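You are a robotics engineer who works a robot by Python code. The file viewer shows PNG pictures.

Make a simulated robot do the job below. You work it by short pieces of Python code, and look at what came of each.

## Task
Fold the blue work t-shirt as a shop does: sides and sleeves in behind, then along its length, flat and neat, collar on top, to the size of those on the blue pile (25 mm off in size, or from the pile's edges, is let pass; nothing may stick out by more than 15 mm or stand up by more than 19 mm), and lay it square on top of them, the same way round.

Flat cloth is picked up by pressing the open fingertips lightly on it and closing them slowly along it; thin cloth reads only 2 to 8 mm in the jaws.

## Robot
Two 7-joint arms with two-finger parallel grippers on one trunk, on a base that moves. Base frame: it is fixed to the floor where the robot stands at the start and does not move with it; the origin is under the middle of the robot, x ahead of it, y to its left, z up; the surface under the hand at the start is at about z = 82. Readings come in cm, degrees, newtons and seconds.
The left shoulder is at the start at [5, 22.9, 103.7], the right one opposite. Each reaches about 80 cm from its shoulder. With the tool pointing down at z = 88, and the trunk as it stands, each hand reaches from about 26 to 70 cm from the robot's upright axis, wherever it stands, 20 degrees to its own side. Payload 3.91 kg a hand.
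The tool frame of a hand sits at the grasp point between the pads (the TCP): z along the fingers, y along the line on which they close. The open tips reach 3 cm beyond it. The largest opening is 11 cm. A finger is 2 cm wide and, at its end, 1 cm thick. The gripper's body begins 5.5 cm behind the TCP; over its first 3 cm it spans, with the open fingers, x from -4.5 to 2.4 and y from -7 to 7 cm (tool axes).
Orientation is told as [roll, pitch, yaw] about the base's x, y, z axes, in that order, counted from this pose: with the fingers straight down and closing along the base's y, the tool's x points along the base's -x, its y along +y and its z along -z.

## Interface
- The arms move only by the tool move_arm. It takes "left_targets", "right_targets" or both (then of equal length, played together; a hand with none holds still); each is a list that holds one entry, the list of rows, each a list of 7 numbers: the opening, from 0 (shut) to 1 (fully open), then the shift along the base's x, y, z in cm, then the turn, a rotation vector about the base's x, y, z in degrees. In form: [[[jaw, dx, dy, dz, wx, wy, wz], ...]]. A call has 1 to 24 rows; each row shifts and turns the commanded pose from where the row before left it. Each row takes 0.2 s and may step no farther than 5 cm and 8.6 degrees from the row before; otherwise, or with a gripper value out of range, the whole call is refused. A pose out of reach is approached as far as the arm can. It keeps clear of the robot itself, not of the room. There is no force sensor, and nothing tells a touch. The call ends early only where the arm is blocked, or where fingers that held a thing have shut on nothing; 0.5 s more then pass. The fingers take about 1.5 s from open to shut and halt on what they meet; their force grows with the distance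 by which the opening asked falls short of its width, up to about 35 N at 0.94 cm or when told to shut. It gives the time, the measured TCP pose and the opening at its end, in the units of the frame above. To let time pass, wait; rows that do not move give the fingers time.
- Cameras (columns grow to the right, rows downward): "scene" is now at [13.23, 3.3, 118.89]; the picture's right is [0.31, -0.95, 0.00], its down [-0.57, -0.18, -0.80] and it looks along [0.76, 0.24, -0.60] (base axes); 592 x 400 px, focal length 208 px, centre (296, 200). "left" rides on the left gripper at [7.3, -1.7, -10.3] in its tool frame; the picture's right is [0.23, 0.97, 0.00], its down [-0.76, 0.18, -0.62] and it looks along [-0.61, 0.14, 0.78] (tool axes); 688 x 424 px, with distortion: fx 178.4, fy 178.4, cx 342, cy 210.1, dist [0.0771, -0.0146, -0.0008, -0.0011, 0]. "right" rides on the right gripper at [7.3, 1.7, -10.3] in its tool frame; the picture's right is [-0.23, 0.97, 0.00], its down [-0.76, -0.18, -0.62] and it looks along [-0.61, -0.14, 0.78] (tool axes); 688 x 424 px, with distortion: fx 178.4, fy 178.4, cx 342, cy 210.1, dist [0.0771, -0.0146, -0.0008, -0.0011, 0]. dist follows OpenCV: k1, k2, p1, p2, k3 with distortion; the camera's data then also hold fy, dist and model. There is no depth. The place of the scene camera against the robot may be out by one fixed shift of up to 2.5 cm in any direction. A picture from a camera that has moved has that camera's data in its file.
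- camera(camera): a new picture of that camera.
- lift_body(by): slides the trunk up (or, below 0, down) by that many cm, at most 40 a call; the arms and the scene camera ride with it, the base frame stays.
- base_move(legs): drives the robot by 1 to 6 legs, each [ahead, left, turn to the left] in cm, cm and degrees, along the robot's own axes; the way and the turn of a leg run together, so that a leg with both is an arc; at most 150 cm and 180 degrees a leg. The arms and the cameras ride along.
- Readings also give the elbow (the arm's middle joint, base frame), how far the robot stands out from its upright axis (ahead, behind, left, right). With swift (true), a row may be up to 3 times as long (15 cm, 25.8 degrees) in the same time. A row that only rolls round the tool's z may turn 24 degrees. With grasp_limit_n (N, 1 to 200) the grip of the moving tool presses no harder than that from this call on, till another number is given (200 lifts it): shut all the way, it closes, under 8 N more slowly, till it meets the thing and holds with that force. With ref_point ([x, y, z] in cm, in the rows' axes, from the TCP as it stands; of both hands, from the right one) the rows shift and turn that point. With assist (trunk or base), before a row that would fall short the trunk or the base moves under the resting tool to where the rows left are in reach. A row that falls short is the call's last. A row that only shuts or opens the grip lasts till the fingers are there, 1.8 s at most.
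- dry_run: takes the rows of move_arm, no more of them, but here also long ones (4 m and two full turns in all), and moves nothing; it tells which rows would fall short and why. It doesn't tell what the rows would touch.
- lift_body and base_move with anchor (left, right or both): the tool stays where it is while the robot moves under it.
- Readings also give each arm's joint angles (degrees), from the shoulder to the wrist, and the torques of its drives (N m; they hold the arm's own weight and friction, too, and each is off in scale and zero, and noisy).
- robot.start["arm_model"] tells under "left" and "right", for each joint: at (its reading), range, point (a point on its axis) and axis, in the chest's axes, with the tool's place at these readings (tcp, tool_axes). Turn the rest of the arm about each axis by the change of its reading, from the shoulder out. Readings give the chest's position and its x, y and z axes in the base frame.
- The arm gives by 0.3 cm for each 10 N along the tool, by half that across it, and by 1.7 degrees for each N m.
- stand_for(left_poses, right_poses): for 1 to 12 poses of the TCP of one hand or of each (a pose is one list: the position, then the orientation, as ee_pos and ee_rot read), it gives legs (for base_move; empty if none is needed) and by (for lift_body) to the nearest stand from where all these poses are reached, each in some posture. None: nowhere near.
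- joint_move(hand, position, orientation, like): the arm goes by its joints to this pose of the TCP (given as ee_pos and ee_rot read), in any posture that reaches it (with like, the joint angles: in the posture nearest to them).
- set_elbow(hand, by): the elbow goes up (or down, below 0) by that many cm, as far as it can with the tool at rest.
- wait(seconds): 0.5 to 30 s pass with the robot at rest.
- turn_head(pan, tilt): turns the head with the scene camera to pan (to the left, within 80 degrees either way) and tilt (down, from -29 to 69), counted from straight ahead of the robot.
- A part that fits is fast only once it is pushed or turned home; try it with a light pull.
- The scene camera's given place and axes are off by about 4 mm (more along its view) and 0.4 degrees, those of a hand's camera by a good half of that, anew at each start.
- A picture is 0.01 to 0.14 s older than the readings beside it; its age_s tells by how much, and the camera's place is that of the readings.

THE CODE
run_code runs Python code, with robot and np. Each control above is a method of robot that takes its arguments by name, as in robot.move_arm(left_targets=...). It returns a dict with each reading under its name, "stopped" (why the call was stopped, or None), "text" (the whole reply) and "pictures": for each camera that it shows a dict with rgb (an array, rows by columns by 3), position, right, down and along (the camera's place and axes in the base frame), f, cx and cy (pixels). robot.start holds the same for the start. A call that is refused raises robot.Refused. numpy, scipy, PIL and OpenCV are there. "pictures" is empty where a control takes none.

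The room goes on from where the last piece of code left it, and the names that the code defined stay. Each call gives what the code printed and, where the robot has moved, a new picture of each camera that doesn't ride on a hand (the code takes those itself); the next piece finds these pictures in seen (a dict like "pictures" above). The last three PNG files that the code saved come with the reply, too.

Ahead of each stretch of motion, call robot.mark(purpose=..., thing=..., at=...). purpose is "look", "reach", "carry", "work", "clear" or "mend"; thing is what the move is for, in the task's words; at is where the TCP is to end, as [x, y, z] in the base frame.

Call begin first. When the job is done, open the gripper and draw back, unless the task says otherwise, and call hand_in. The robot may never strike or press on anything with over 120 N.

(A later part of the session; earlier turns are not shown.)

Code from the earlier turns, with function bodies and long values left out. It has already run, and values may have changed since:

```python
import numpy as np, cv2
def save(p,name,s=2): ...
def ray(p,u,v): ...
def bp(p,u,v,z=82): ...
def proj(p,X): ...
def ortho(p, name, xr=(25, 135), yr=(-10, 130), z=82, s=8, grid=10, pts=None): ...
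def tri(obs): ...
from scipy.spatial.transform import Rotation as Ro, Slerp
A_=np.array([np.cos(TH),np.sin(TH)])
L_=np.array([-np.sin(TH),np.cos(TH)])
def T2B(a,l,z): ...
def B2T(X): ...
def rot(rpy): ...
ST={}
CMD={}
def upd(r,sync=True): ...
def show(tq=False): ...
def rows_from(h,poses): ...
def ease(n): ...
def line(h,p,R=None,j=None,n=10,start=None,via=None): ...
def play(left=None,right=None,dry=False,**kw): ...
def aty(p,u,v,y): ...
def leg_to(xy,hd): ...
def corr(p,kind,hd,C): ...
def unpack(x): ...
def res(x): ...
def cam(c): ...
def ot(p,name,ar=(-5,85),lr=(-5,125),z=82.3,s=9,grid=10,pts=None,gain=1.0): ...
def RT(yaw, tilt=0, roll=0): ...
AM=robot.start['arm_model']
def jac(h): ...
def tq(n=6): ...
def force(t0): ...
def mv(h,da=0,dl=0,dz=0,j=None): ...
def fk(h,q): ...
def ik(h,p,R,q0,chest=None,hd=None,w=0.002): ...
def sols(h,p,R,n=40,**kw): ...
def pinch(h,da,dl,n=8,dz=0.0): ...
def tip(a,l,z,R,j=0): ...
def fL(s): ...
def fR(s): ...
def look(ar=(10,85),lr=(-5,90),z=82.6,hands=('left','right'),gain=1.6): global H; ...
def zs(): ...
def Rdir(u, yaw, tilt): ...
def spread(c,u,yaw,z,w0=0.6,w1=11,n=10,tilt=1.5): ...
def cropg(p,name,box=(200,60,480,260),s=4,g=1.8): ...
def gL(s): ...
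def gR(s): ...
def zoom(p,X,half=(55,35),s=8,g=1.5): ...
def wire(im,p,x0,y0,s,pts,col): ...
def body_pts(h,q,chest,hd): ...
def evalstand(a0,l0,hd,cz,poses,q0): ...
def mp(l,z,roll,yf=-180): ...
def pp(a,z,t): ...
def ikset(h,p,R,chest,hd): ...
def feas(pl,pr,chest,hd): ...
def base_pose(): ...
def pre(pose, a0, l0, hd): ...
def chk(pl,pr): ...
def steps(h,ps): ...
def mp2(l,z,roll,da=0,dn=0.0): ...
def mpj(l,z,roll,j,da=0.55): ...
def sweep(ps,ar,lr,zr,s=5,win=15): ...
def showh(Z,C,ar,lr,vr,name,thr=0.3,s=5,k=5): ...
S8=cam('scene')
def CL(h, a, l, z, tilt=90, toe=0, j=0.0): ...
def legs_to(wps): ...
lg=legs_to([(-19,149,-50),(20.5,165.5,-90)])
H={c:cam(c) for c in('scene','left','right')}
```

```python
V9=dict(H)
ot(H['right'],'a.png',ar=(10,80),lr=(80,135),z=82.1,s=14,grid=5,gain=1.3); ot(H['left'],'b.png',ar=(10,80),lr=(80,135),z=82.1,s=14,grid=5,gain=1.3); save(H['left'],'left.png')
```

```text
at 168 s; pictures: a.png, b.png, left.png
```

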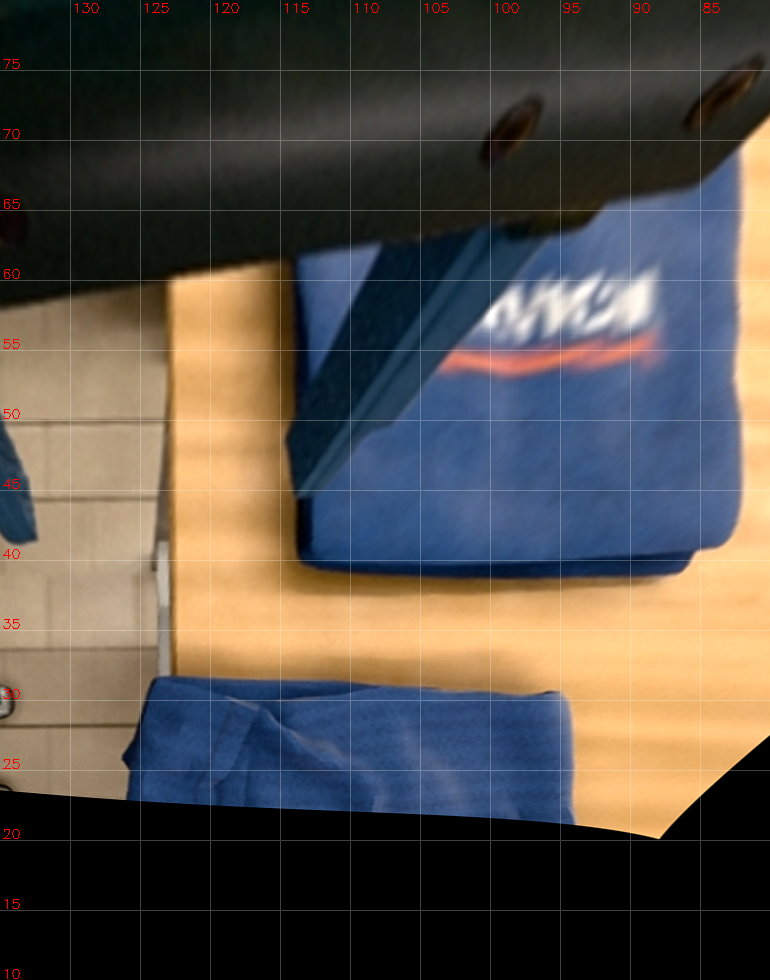

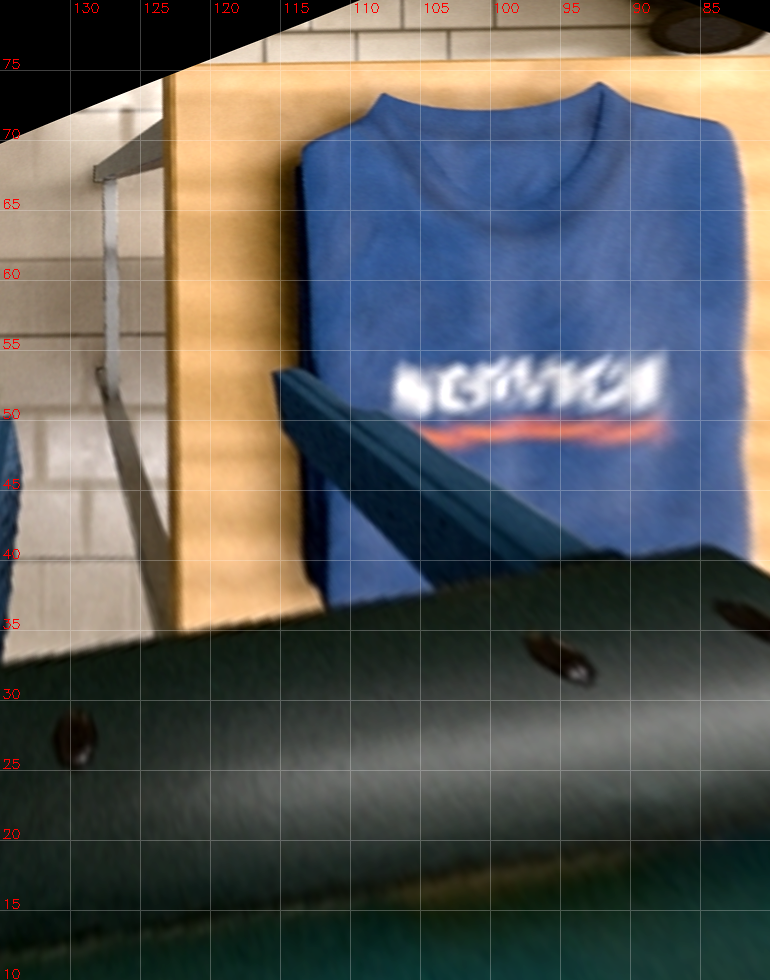

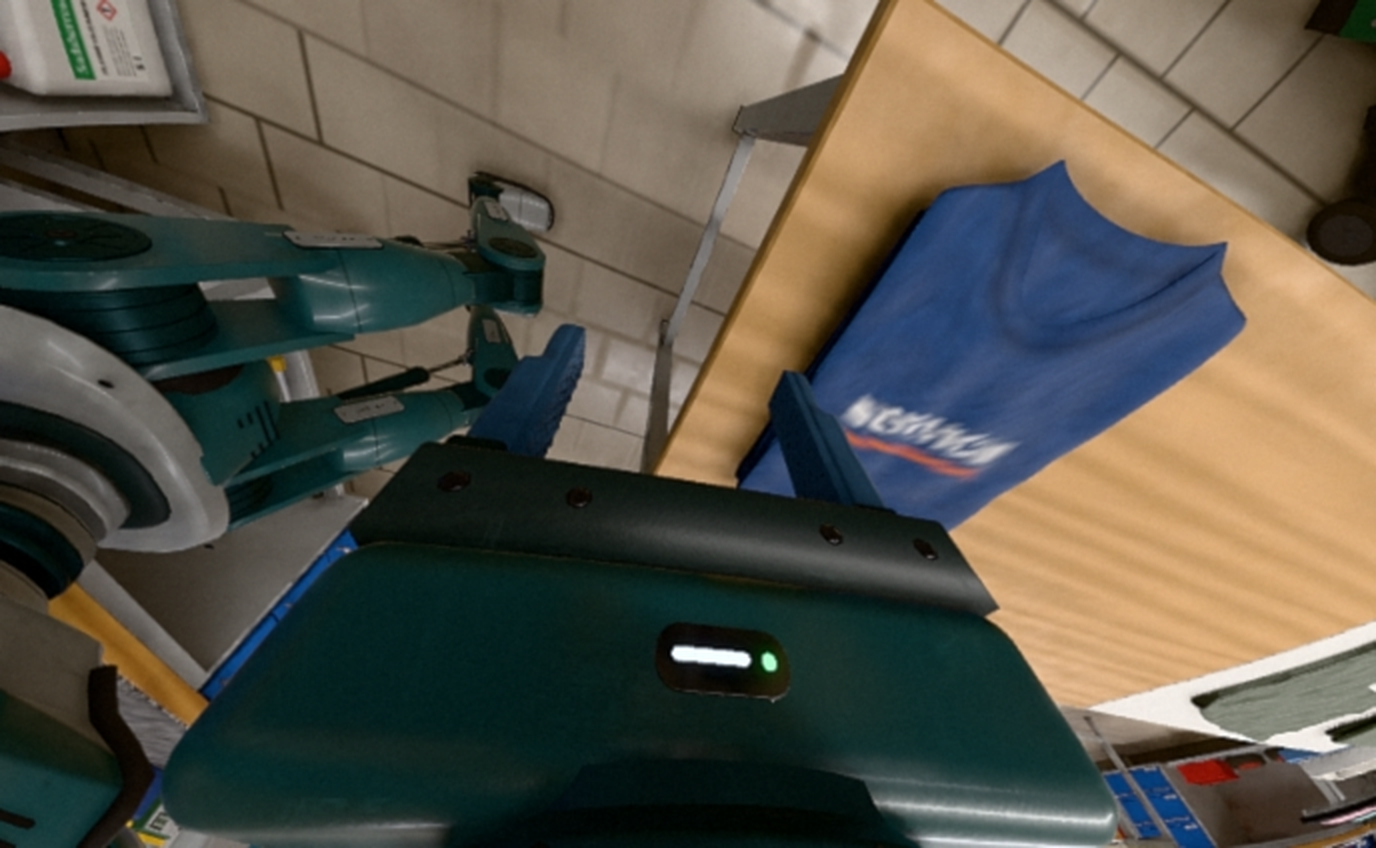

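```python
gl=CL('left',27.4,129.5,82.4,90,0,0.85); gr=CL('right',8.5,129.5,82.4,90,0,0.85)
pl=line('left',*gl,n=20,via=T2B(36,136.5,100)); pr=line('right',*gr,n=20,via=T2B(12,136.5,100))
print(steps('left',pl),steps('right',pr)); chk(pl,pr)
def lowtips(ps): return [B2T(p+R.apply([0,0,-3.])+min((R.apply([0,s*(j*5.5+1),0]) for s in(-1,1)),key=lambda v:v[2])).round(0).tolist() for p,R,j in ps[9::2]]
print(lowtips(pr))
r=robot.dry_run(left_targets=[rows_from('left',pl+[CL('left',27.4,123.2,82.6)])],right_targets=[rows_from('right',pr+[CL('right',8.5,123.2,82.6)])]); print(r['text'])
if 'every row' in r['text']:
    play(pl,pr); show()
    H={c:cam(c) for c in('scene','left','right')}; save(H['left'],'left.png'); save(H['right'],'right.png'); cropg(H['scene'],'scene.png',(220,160,480,360),4,1.5)
```

```text
(np.float64(2.38), np.float64(5.64)) (np.float64(2.33), np.float64(5.63))
arm gap [15, 15, 15, 13, 11, 11, 12, 11, 11, 10]
[[17.0, 134.0, 90.0], [14.0, 134.0, 87.0], [11.0, 133.0, 84.0], [10.0, 132.0, 81.0], [9.0, 131.0, 79.0], [9.0, 130.0, 77.0]]
left hand would fall short: row 7, 8, 9, 10, 11, 12, 13, 14, 15, 16, 17, 18, 19, 20, 21 (row 7: joint 4 at its end (1 is at the shoulder); short by 2.4 cm and 5.0 degrees; another posture of the arm reaches the last pose; with assist the robot looks for a place from which the rows are in reach)
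right hand would fall short: row 14, 15, 16, 17, 18, 19, 20 (row 14: the arm would meet the robot's body; short by 1.6 cm and 5.0 degrees; another posture of the arm reaches the last pose; with assist the robot looks for a place from which the rows are in reach)
at 168 s; pictures: scene
```

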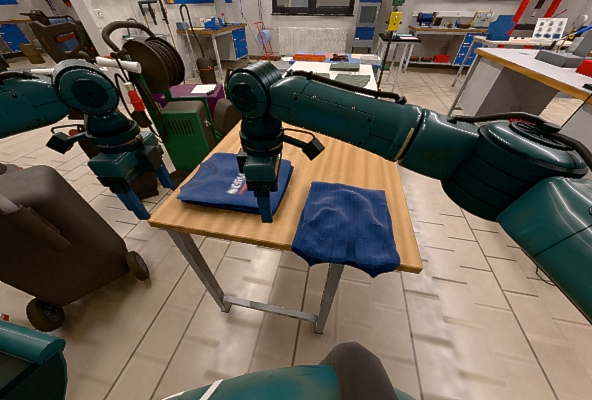

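```python
def drypath(L,Rr):
    return robot.dry_run(left_targets=[rows_from('left',L)],right_targets=[rows_from('right',Rr)])['text']
for tl,toe in[(90,0),(90,20),(80,15),(75,0),(70,10)]:
    Ls=[CL('left',38,131,88,10,0),CL('left',31,130.5,84,40,toe/2),CL('left',28,129,82.4+(90-tl)*0.1,tl,toe),CL('left',27.4,123.2,82.6,tl,toe)]
    Rs=[CL('right',18,131,90,10,0),CL('right',10,130.5,84,40,toe/2),CL('right',7.9,129,82.4+(90-tl)*0.1,tl,toe),CL('right',8.5,123.2,82.6,tl,toe)]
    print(tl,toe,drypath(Ls,Rs))
```

```text
90 0 every row is in reach
90 20 every row is in reach
80 15 every row is in reach
75 0 every row is in reach
70 10 every row is in reach
at 168 s; pictures: scene
```

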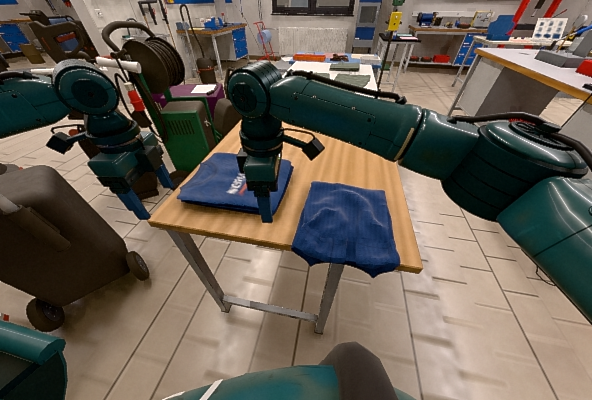

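```python
from scipy.interpolate import PchipInterpolator
from scipy.spatial.transform import RotationSpline
def curve(h,keys,n,ts=None,start=None):
    K=[tuple(start or CMD[h])]+list(keys); ts=np.linspace(0,1,len(K)) if ts is None else np.array(ts)
    tp=np.array([p+R.apply([0,0,-3.]) for p,R,j in K]); fp=PchipInterpolator(ts,tp); fj=PchipInterpolator(ts,[k[2] for k in K])
    sl=Slerp(ts,Ro.concatenate([k[1] for k in K])); out=[]
    for s in np.clip(ease(n),0,1):
        R=sl(s); out.append((fp(s)-R.apply([0,0,-3.]),R,float(np.clip(fj(s),0,1))))
    return out
pl=curve('left',[CL('left',42,131,90,15,0,.85),CL('left',31,130.7,85,45,0,.85),CL('left',27.4,129.3,82.4,90,0,.85)],20,[0,.3,.6,1])
pr=curve('right',[CL('right',20,131,91,15,0,.85),CL('right',11,130.7,85,45,0,.85),CL('right',8.5,129.3,82.4,90,0,.85)],20,[0,.3,.6,1])
print(steps('left',pl),steps('right',pr))
if 'every row' in play(pl,pr,dry=True)['text']:
    play(pl,pr); show()
    H={c:cam(c) for c in('scene','left','right')}; save(H['left'],'left.png'); save(H['right'],'right.png'); cropg(H['scene'],'scene.png',(220,160,480,360),4,1.5)
```

```text
(np.float64(3.22), np.float64(6.76)) (np.float64(3.1), np.float64(6.76))
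every row is in reach
left T [ 27.42 132.3   82.41] cmd [ 27.4 132.3  82.4] rot [90.0, 0.1, -176.5] w 9.31 q [48.5, 16.5, -126.3, 107.4, -46.7, -115.3, 24.7] elb [85.89, 139.38, 95.29] 
right T [  8.47 132.26  82.45] cmd [  8.5 132.3  82.4] rot [-90.1, -0.1, 3.4] w 9.23 q [47.1, 32.5, -125.8, 113.9, -55.9, -108.7, 27.1] elb [17.5, 138.31, 97.01] 
t 173.0 base [54.54, 164.65, -86.8] chest [54.21, 164.46, 116.2] out [37.0, 30.0, 37.0, 45.0] stopped None
at 173 s; pictures: scene, left.png, right.png, scene.png
```

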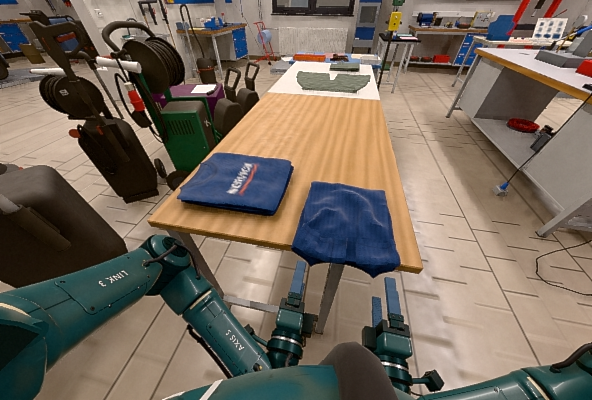

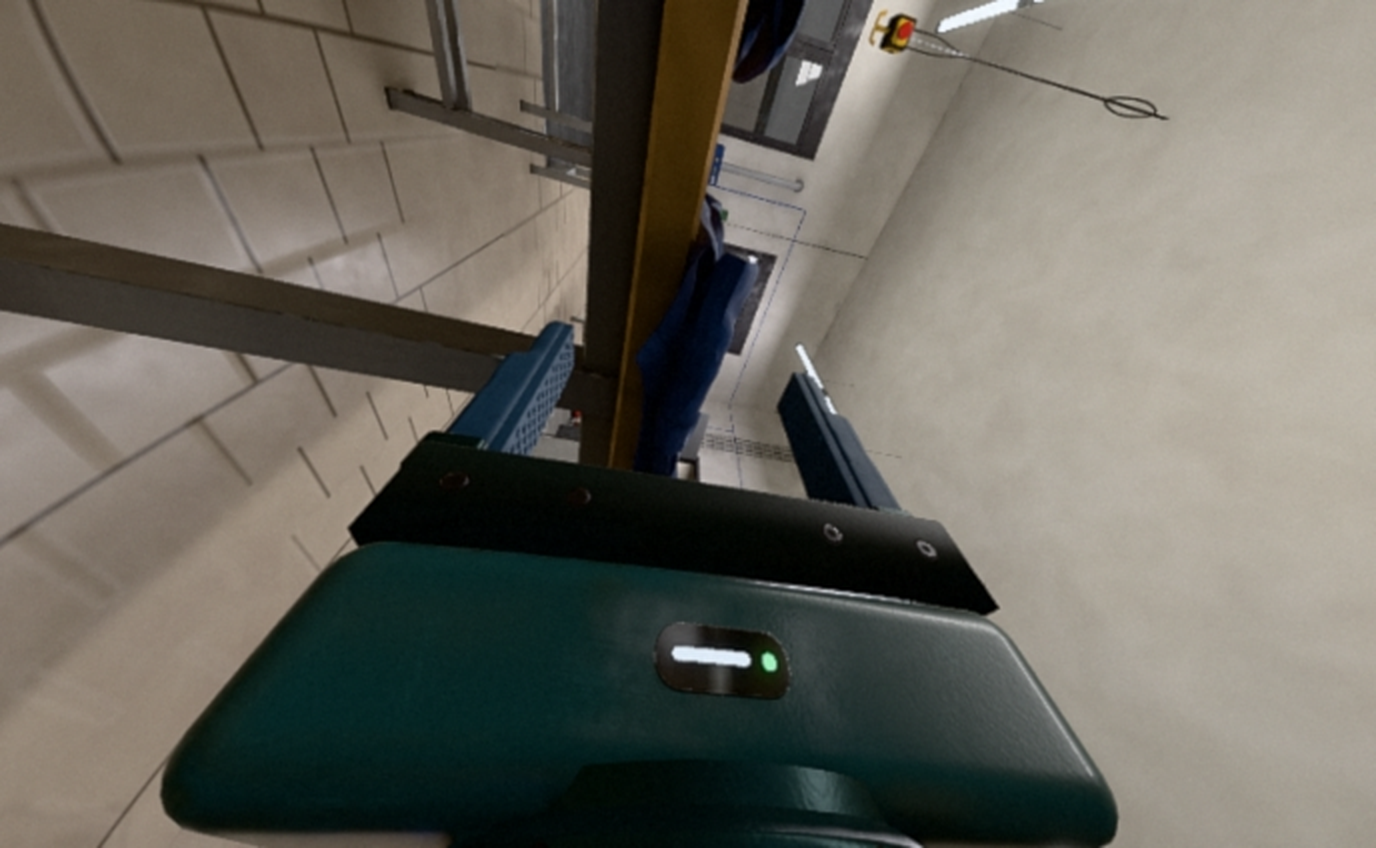

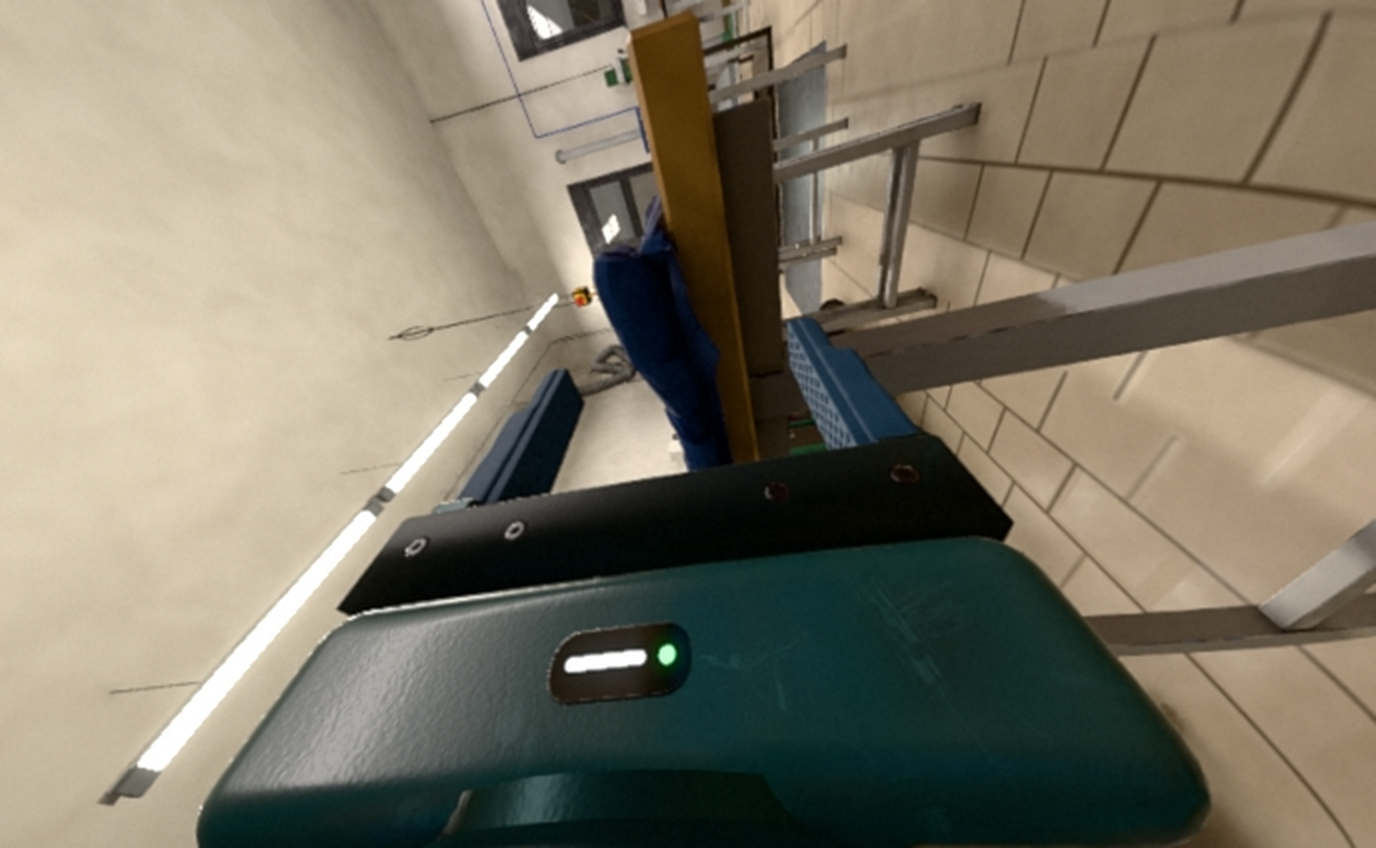

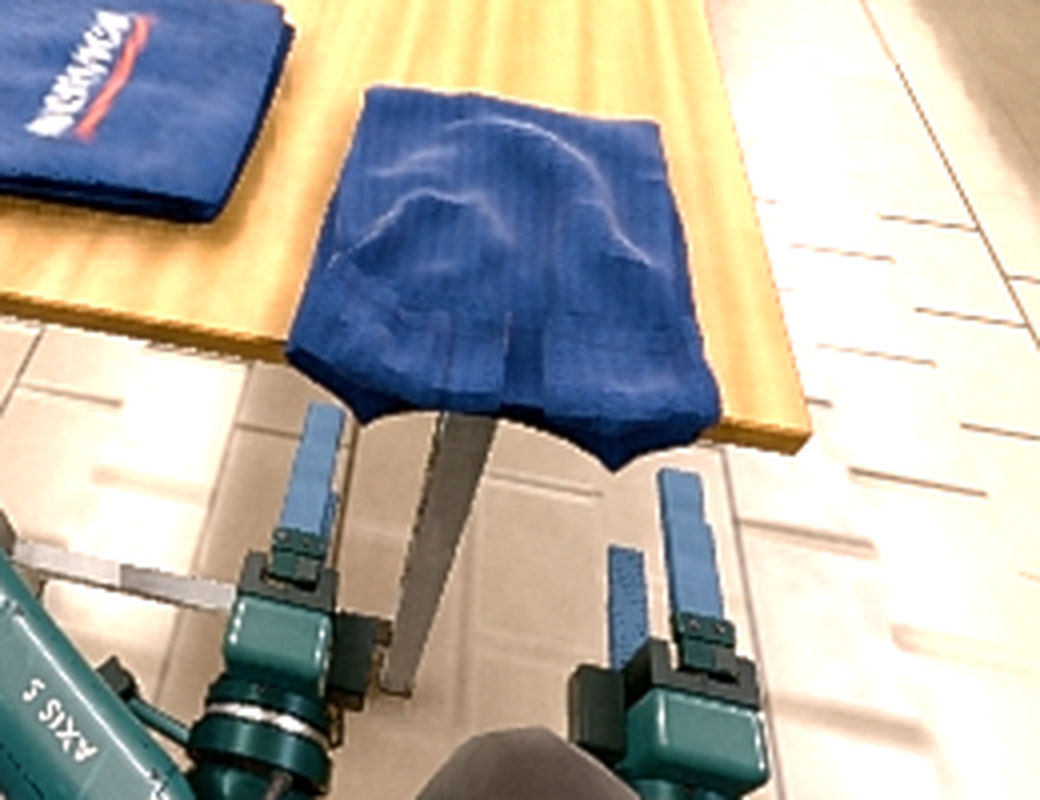

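```python
HL,HR,HS=H['left'],H['right'],H['scene']; V10=dict(H)
for n,o in dict(corner=[(HR,315,15),(HS,422,267)],neckL=[(HL,319,179),(HS,311.3,266)],neckR=[(HR,360,178.5),(HS,373.8,277.8)],neckL2=[(HL,319,179),(V9['right'],349.5,40)],pleatL=[(HL,378,129),(HS,292,247.5)],pleatR=[(HR,298,131),(HS,399.5,260)]).items():
    X,e=tri(o); print(n,B2T(X).round(1),e)
print('tips seen by scene',B2T(bp(HS,302,261.5,87.7)).round(1),B2T(bp(HS,390,277.8,87.7)).round(1),B2T(bp(HS,376.5,297,77.8)).round(1))
def atl(p,u,v,l):
    d=ray(p,u,v); o=B2T(p['position']); dd=np.array([d[:2]@A_,d[:2]@L_,d[2]]); return (o+dd*(l-o[1])/dd[1]).round(1)
print('table top edge',atl(HR,315,15,122.7),atl(HR,328,90,122.7),atl(HL,371,10,122.7),atl(HL,353,90,122.7),'under',atl(HR,347,7,122.7),atl(HL,322,90,122.7))
print('corner on z=82.1',B2T(bp(HS,422,267,82.1)).round(1))
```

```text
corner [ -2.  122.2  81.6] [0.31, 0.31]
neckL [ 25.4 126.5  80.2] [0.63, 0.63]
neckR [  9.6 127.1  80.4] [0.29, 0.29]
neckL2 [ 25.8 126.3  80.4] [0.09, 0.09]
pleatL [ 30.8 125.2  84.7] [0.61, 0.61]
pleatR [  4.9 124.1  85.5] [0.28, 0.28]
tips seen by scene [ 26.8 130.3  87.7] [  8.1 130.2  87.7] [  8.2 130.4  77.8]
table top edge [ -1.7 122.7  81.4] [  2.8 122.7  81.7] [ 38.2 122.7  82.2] [ 33.5 122.7  82.1] under [ -1.5 122.7  79. ] [ 32.8 122.7  79.4]
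corner on z=82.1 [ -2.1 122.5  82.1]
at 173 s; pictures: none, as the robot has not moved
```

```python
pl=line('left',*CL('left',26.2,123.8,82.6,90,0,.8),n=6); pr=line('right',*CL('right',9.3,123.8,82.6,90,0,.8),n=6)
play(pl,pr); show()
H={c:cam(c) for c in('scene','left','right')}; save(H['left'],'left.png'); save(H['right'],'right.png'); cropg(H['scene'],'scene.png',(270,200,440,330),7,1.5)
```

```text
left T [ 26.26 126.76  82.57] cmd [ 26.2 126.8  82.6] rot [89.9, 0.0, -176.5] w 8.69 q [44.8, 19.8, -113.0, 102.0, -49.3, -101.4, 20.8] elb [87.31, 140.78, 94.51] 
right T [  9.33 126.76  82.6 ] cmd [  9.3 126.8  82.6] rot [-90.0, -0.1, 3.4] w 8.95 q [46.3, 33.8, -115.4, 109.1, -53.6, -97.5, 26.0] elb [17.0, 138.5, 97.1] 
t 174.8 base [54.54, 164.64, -86.8] chest [54.22, 164.45, 116.22] out [43.0, 30.0, 38.0, 45.0] stopped None
at 175 s; pictures: scene, left.png, right.png, scene.png
```

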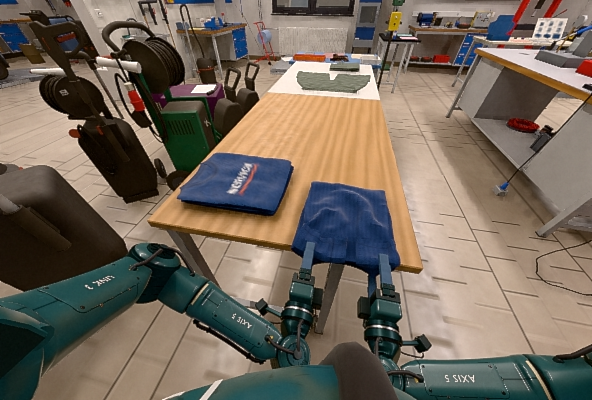

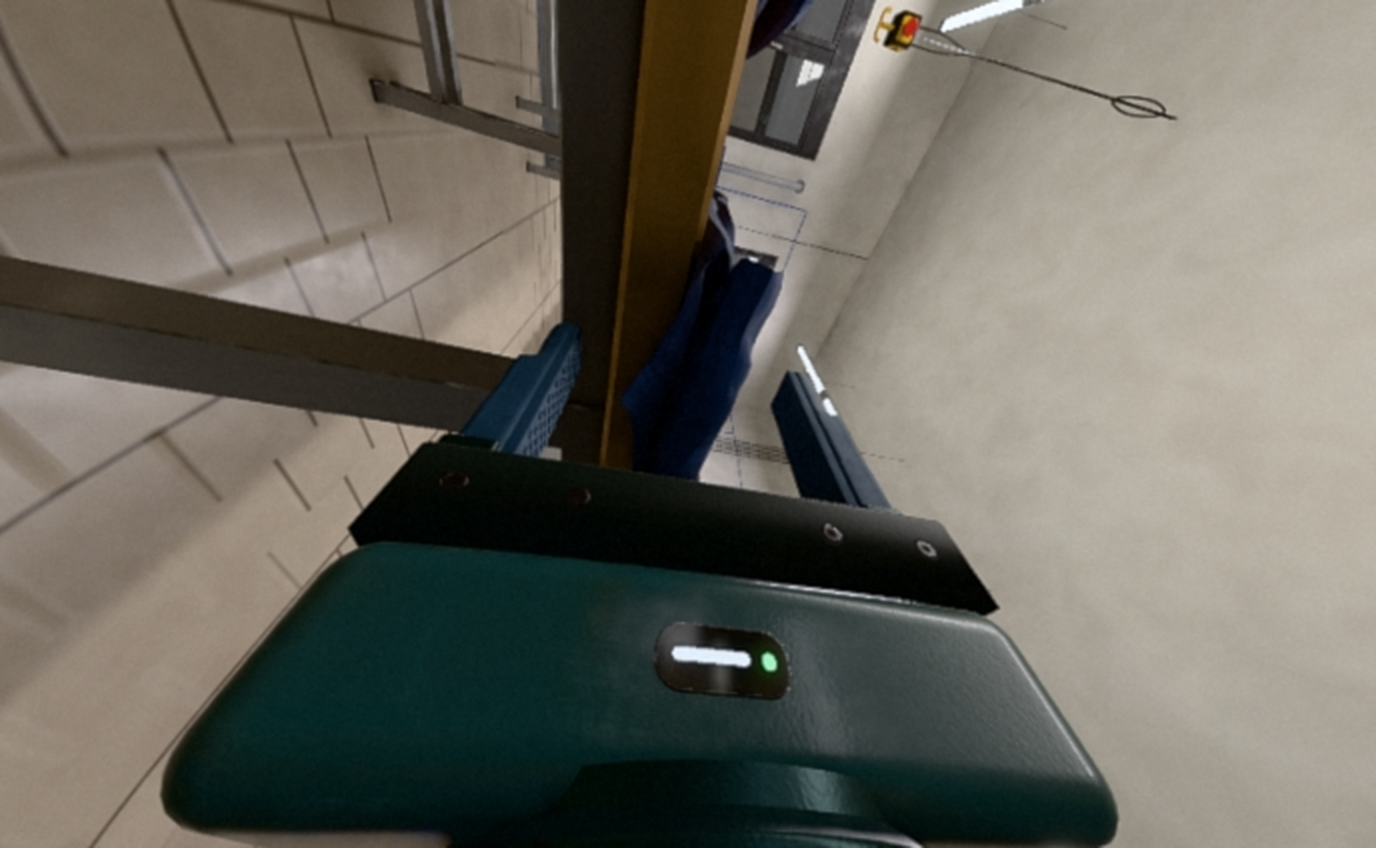

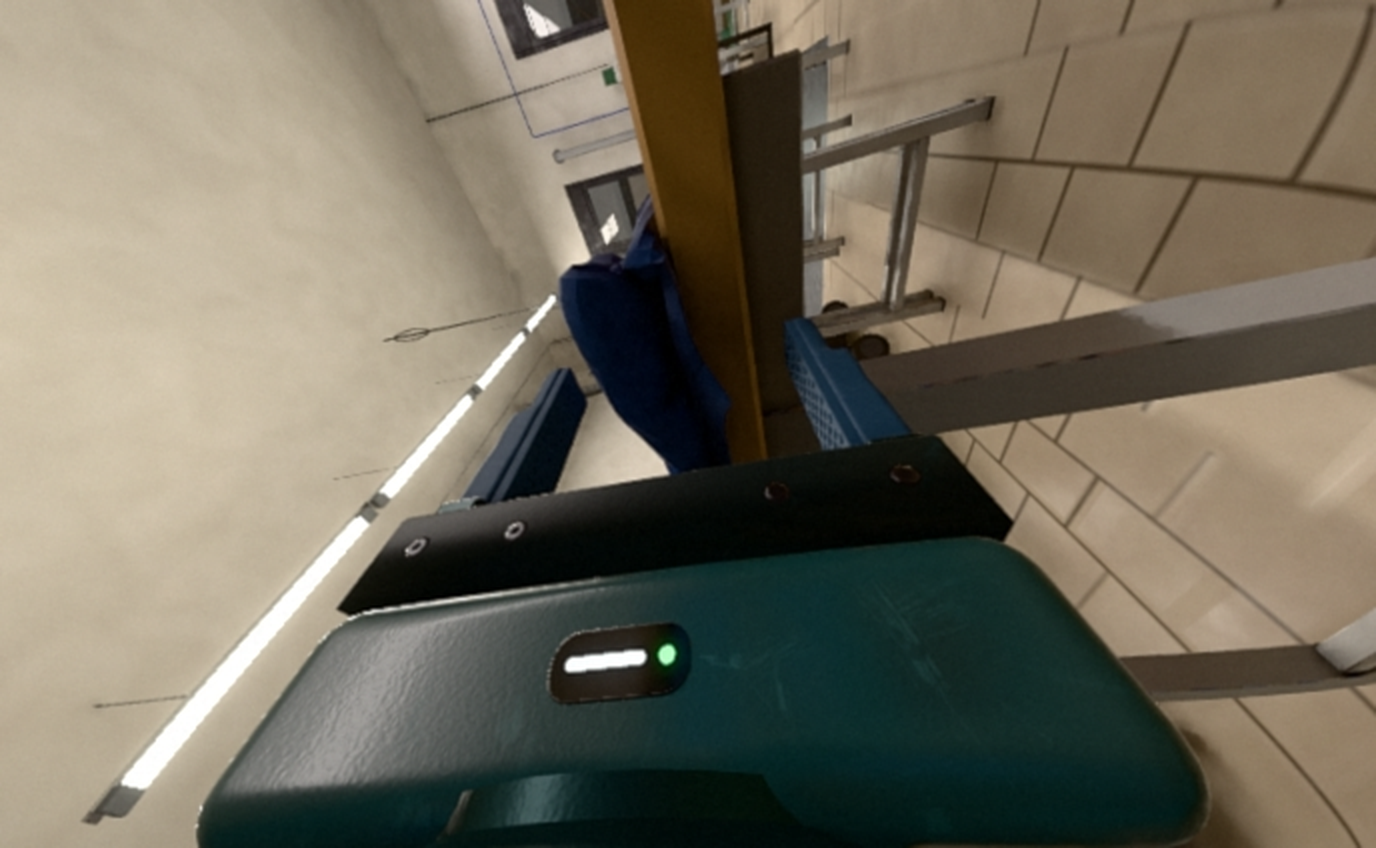

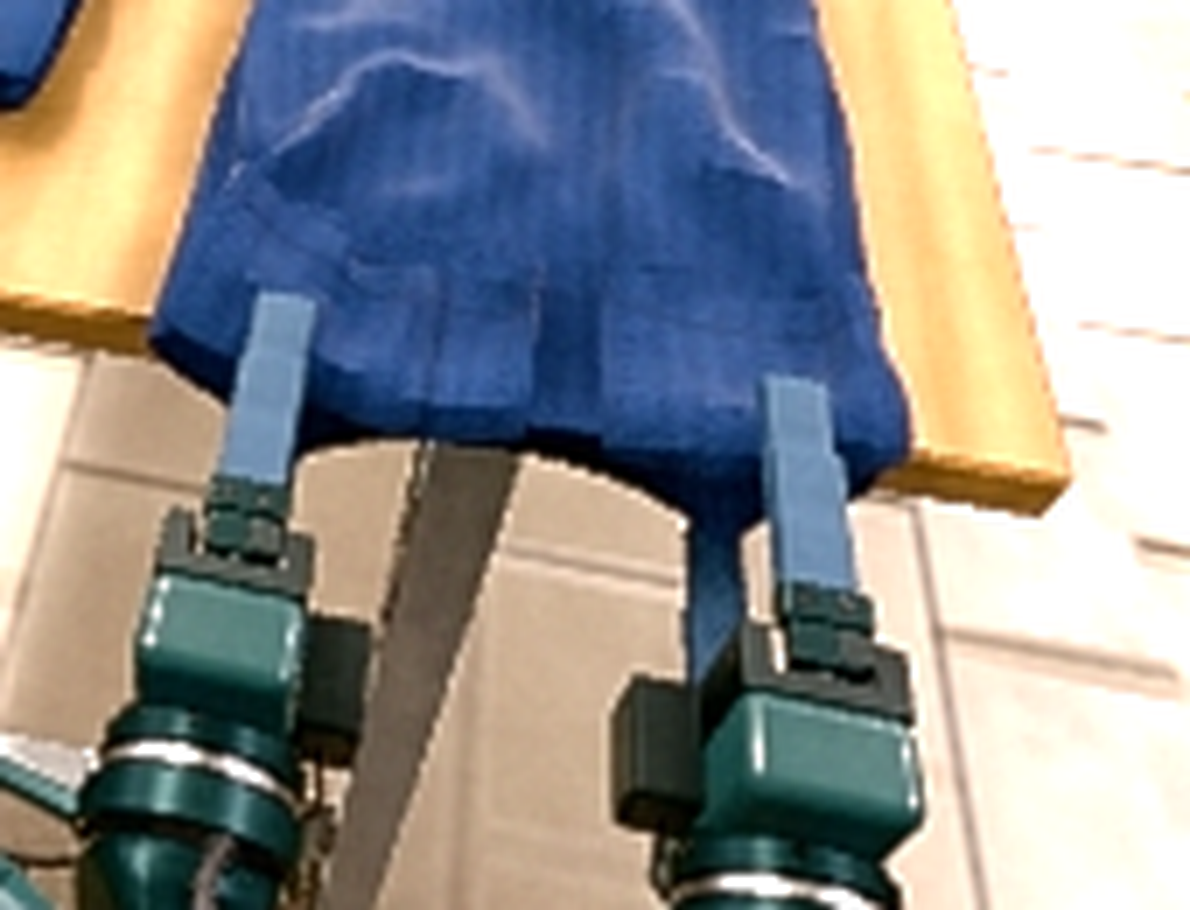

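```python
def edges(p,rows):
    I=p['rgb'].astype(float); m=(I[...,0]-I[...,2])/(I.sum(2)+30); out=[]
    for v in rows:
        r=m[v,280:400]; th=(np.percentile(r,92)+np.median(np.sort(r)[:50]))/2; ix=np.where(r>th)[0]; a,b=ix[0],ix[-1]
        ua=a-(r[a]-th)/(r[a]-r[a-1]); ub=b+(r[b]-th)/(r[b]-r[b+1]); out.append((280+ua+.5,280+ub+.5,v+.5))
    return out
def atl2(p,u,v,l):
    d=ray(p,u,v); o=B2T(p['position']); dd=np.array([d[:2]@A_,d[:2]@L_,d[2]]); return o+dd*(l-o[1])/dd[1]
for h in('left','right'):
    for Lx in(121,122,123):
        o=[]
        for p in(V10[h],H[h]):
            E=edges(p,range(45,85,3)); z1=np.median([atl2(p,a,v,Lx)[2] for a,b,v in E]); z2=np.median([atl2(p,b,v,Lx)[2] for a,b,v in E]); o.append((round(z1,2),round(z2,2),round(abs(z2-z1),2)))
        print(h,Lx,np.array(o).tolist())
print(tri([(V10['left'],319,179),(H['left'],311.3,201.5)]),tri([(V10['right'],360,178.5),(H['right'],365.5,202)]))
print([B2T(tri(o)[0]).round(1) for o in([(V10['left'],319,179),(H['left'],311.3,201.5)],[(V10['right'],360,178.5),(H['right'],365.5,202)])])
```

```text
left 121 [[79.07, 82.16, 3.08], [79.1, 82.15, 3.05]]
left 122 [[79.15, 82.09, 2.94], [79.21, 82.07, 2.86]]
left 123 [[79.23, 82.02, 2.79], [79.32, 81.99, 2.66]]
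right 121 [[81.63, 76.14, 5.49], [81.64, 78.3, 3.34]]
right 122 [[81.55, 76.31, 5.23], [81.54, 78.4, 3.14]]
right 123 [[81.46, 76.48, 4.98], [81.44, 78.51, 2.93]]
(array([ 60.67977511, 124.33685752,  80.40861914]), [0.01, 0.01]) (array([ 45.62027902, 122.6762651 ,  80.29570518]), [0.02, 0.02])
[array([ 25.9, 126.2,  80.4]), array([ 10.8, 125.5,  80.3])]
at 175 s; pictures: none, as the robot has not moved
```

```python
pl=line('left',*CL('left',26.3,122.2,83.2,90,0,.65),n=5); pr=line('right',*CL('right',9.5,122.2,83.2,90,0,.65),n=5)
t0=tq(); play(pl,pr); show(); print(force(t0))
H={c:cam(c) for c in('scene','left','right')}; cropg(H['left'],'left.png',(220,60,460,250),4,2); cropg(H['right'],'right.png',(220,60,460,250),4,2)
```

```text
left T [ 26.3  125.19  83.19] cmd [ 26.3 125.2  83.2] rot [89.9, -0.1, -176.5] w 7.06 q [46.1, 20.2, -111.6, 101.6, -48.1, -99.5, 20.7] elb [87.52, 140.4, 95.1] 
right T [  9.53 125.15  83.13] cmd [  9.5 125.2  83.2] rot [-90.0, -0.1, 3.4] w 7.13 q [47.6, 33.7, -113.9, 108.4, -52.0, -95.4, 25.8] elb [17.1, 138.1, 97.6] 
t 176.4 base [54.54, 164.65, -86.8] chest [54.22, 164.46, 116.22] out [44.0, 30.0, 38.0, 45.0] stopped None
{'left': array([ 0.8, -2.4, -0.8]), 'right': array([-1.1, -0.8, -0.4])}
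at 176 s; pictures: scene, left.png, right.png
```

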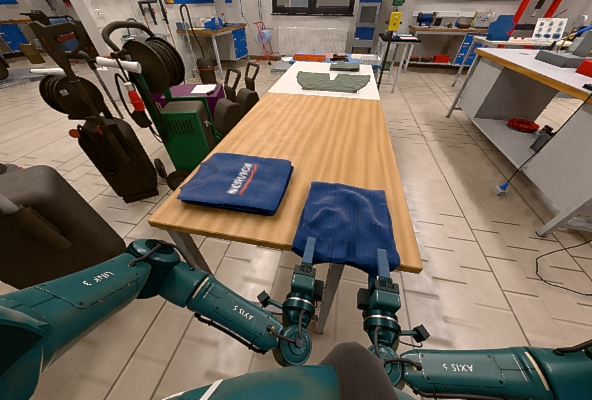

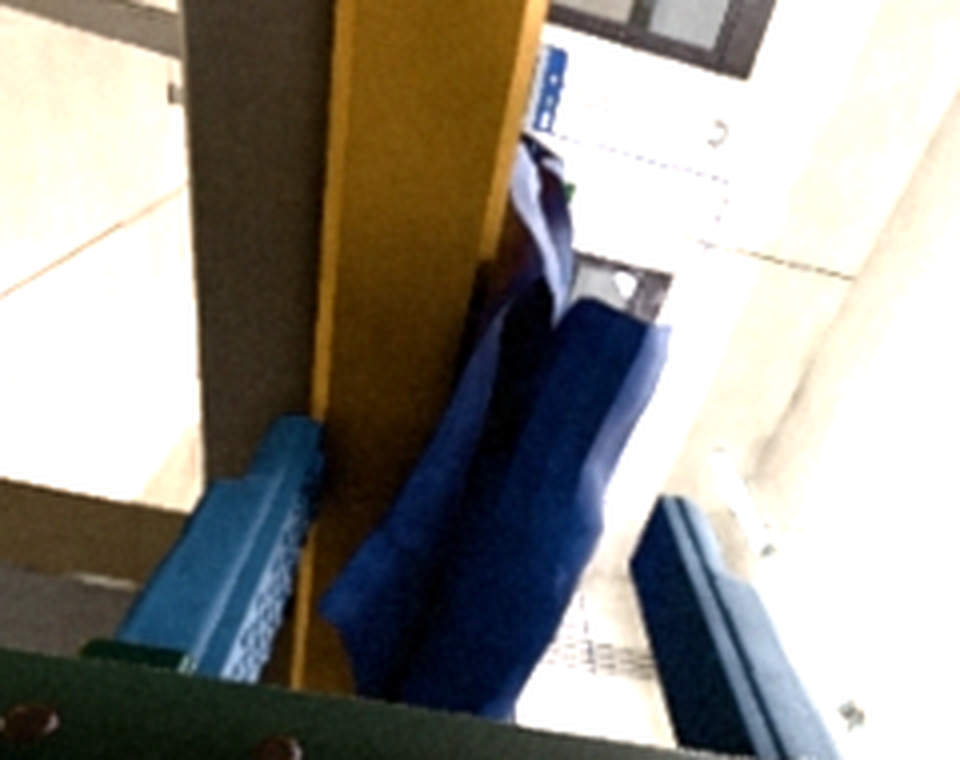

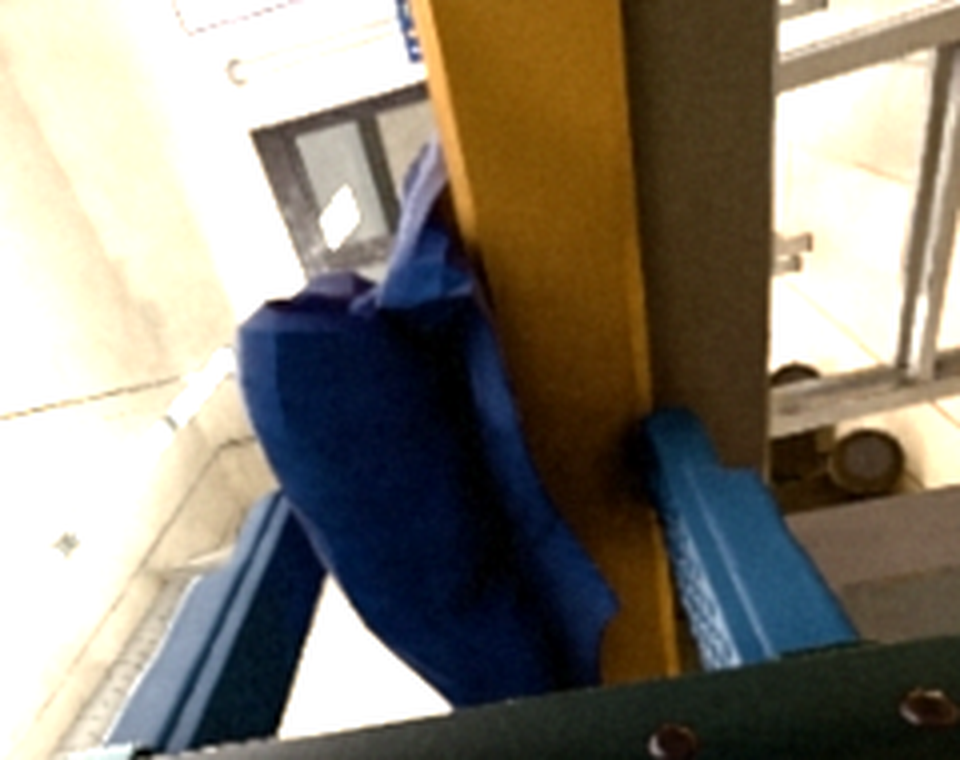

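```python
show()
```

```text
left T [ 26.3  125.19  83.19] cmd [ 26.3 125.2  83.2] rot [89.9, -0.1, -176.5] w 7.06 q [46.1, 20.2, -111.6, 101.6, -48.1, -99.5, 20.7] elb [87.52, 140.4, 95.1] 
right T [  9.53 125.15  83.13] cmd [  9.5 125.2  83.2] rot [-90.0, -0.1, 3.4] w 7.13 q [47.6, 33.7, -113.9, 108.4, -52.0, -95.4, 25.8] elb [17.1, 138.1, 97.6] 
t 176.4 base [54.54, 164.65, -86.8] chest [54.22, 164.46, 116.22] out [44.0, 30.0, 38.0, 45.0] stopped None
at 176 s; pictures: none, as the robot has not moved
```

```python
H={c:cam(c) for c in('scene','left','right')}
save(H['left'],'left.png'); save(H['right'],'right.png'); save(H['scene'],'scene.png')
print(AM['left']['range'],AM['right']['range'])
```

```text
[[-66.0, 170.0], [-23.0, 147.0], [-147.0, 147.0], [2.0, 144.0], [-164.0, 164.0], [-115.0, 115.0], [-172.0, 172.0]] [[-66.0, 170.0], [-23.0, 147.0], [-147.0, 147.0], [2.0, 144.0], [-164.0, 164.0], [-115.0, 115.0], [-172.0, 172.0]]
at 176 s; pictures: left.png, right.png, scene.png
```

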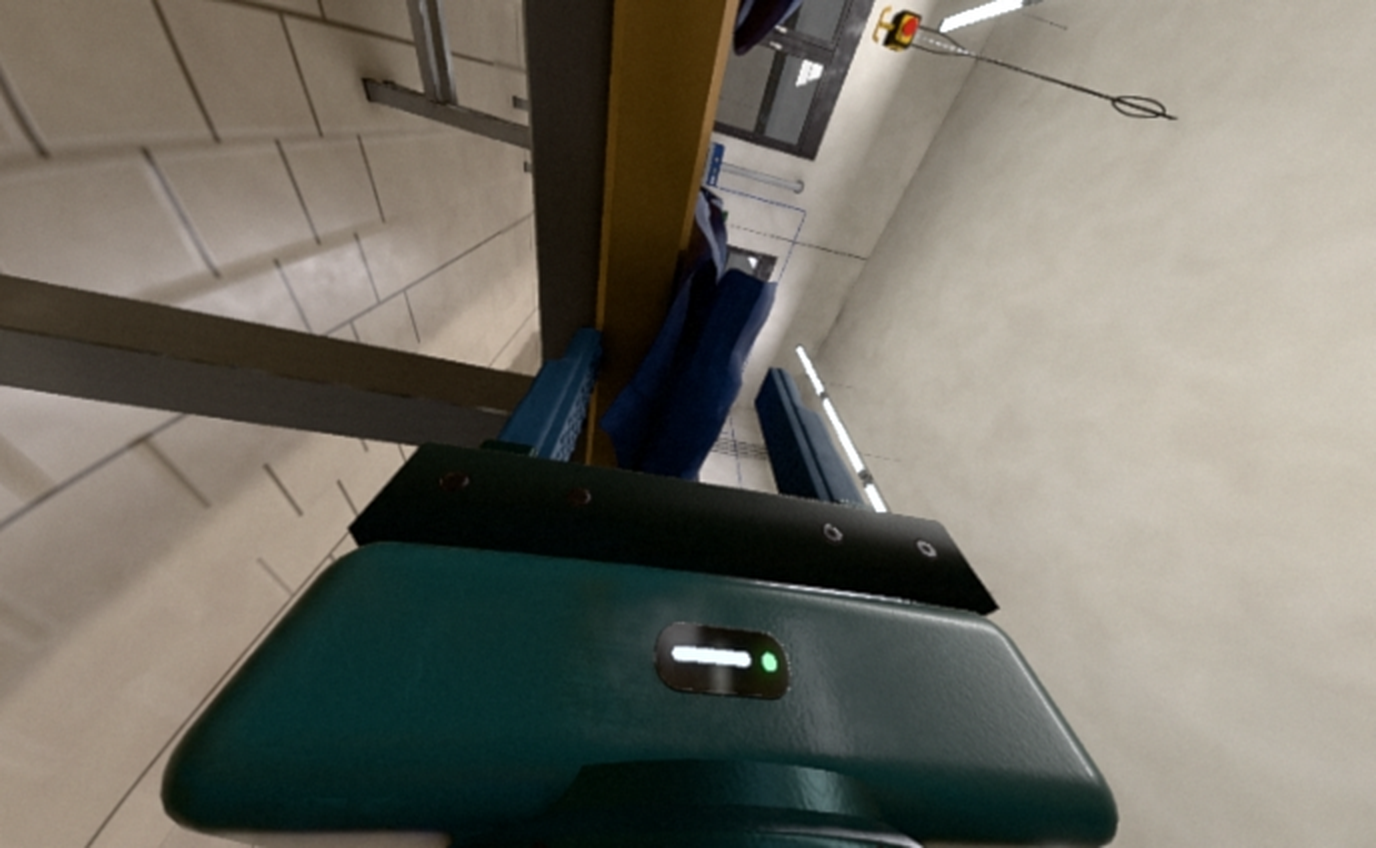

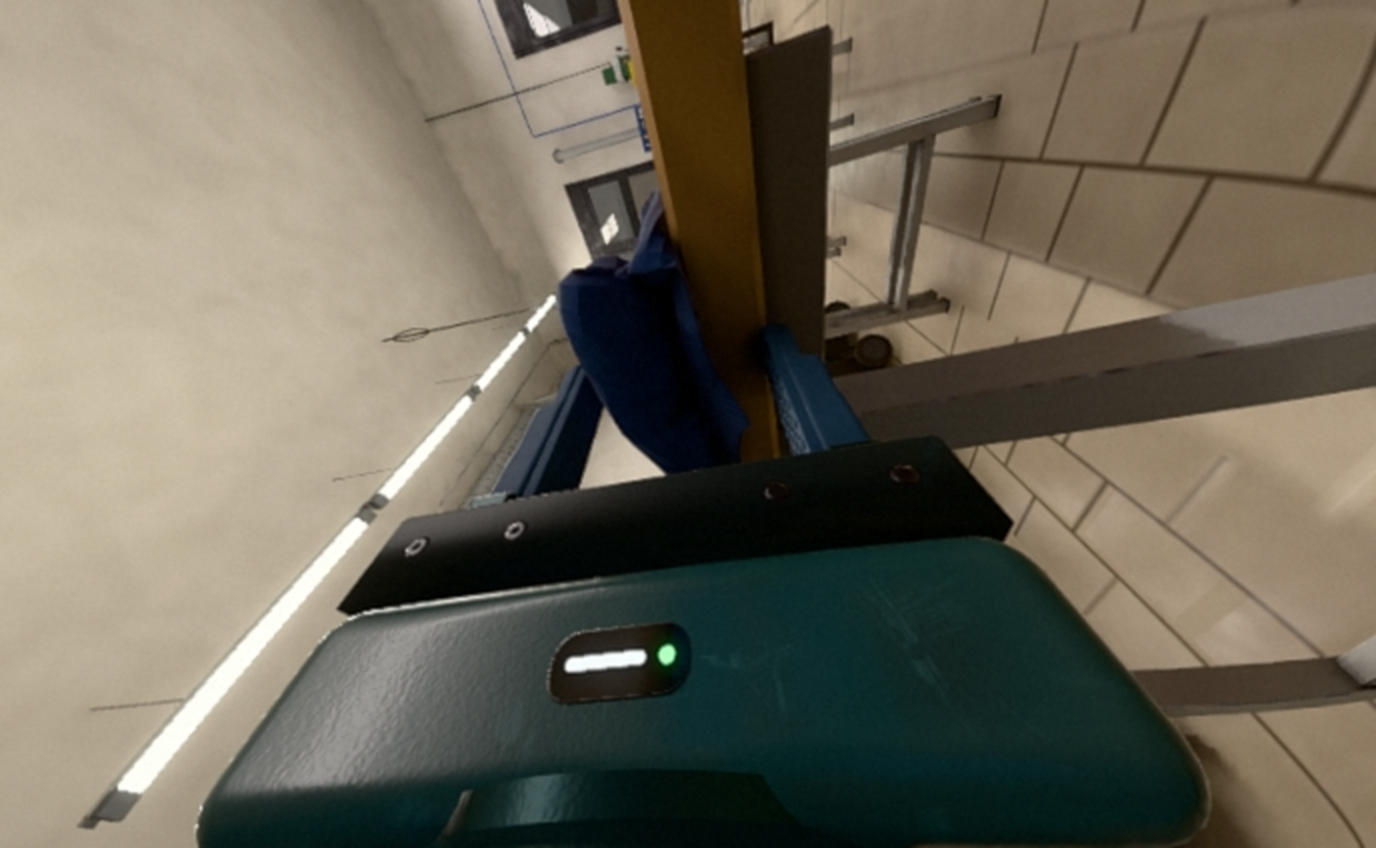

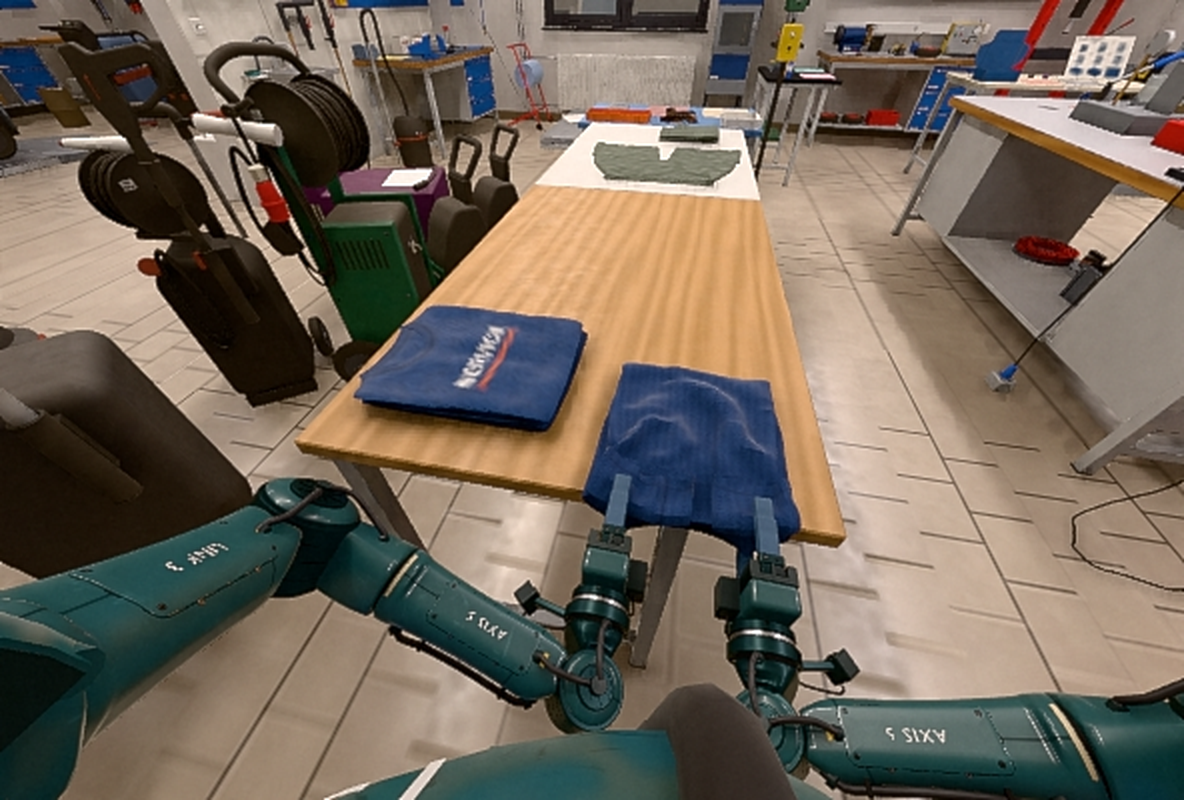

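```python
T0=tq()
L=[];Rr=[]
for k,(dl,j) in enumerate([(0.3,.65),(0.4,.62),(0.4,.52),(0.4,.42),(0.4,.32),(0.4,.22),(0.4,.12),(0.4,.04),(0.4,0),(0.4,0)]):
    L.append(CL('left',26.3,122.2+dl,83.2,90,0,j)); Rr.append(CL('right',9.5,122.2+dl,83.2,90,0,j))
robot.mark(purpose='reach',thing='blue work t-shirt (collar end)',at=[float(x) for x in L[-1][0]])
r=play(L,Rr); show(); print(force(T0))
H={c:cam(c) for c in('scene','left','right')}
cropg(H['left'],'left.png',(200,40,500,280),4,1.8); cropg(H['right'],'right.png',(200,40,500,280),4,1.8); cropg(H['scene'],'s.png',(240,150,460,330),5,1.3)
```

```text
left T [ 26.33 125.59  83.2 ] cmd [ 26.3 125.6  83.2] rot [89.9, -0.2, -176.5] w 0.85 q [45.8, 20.3, -111.7, 102.1, -48.5, -99.9, 20.6] elb [87.59, 140.48, 95.01] 
right T [  9.46 125.55  83.2 ] cmd [  9.5 125.6  83.2] rot [-90.1, -0.1, 3.5] w 0.88 q [47.3, 34.0, -114.1, 109.0, -52.5, -95.9, 25.5] elb [17.01, 138.19, 97.5] 
t 189.9 base [54.54, 164.64, -86.8] chest [54.22, 164.46, 116.22] out [44.0, 30.0, 38.0, 45.0] stopped None
{'left': array([-0.3,  1.1,  1.1]), 'right': array([-0.7, -0.1,  0.9])}
at 190 s; pictures: scene, left.png, right.png, s.png
```

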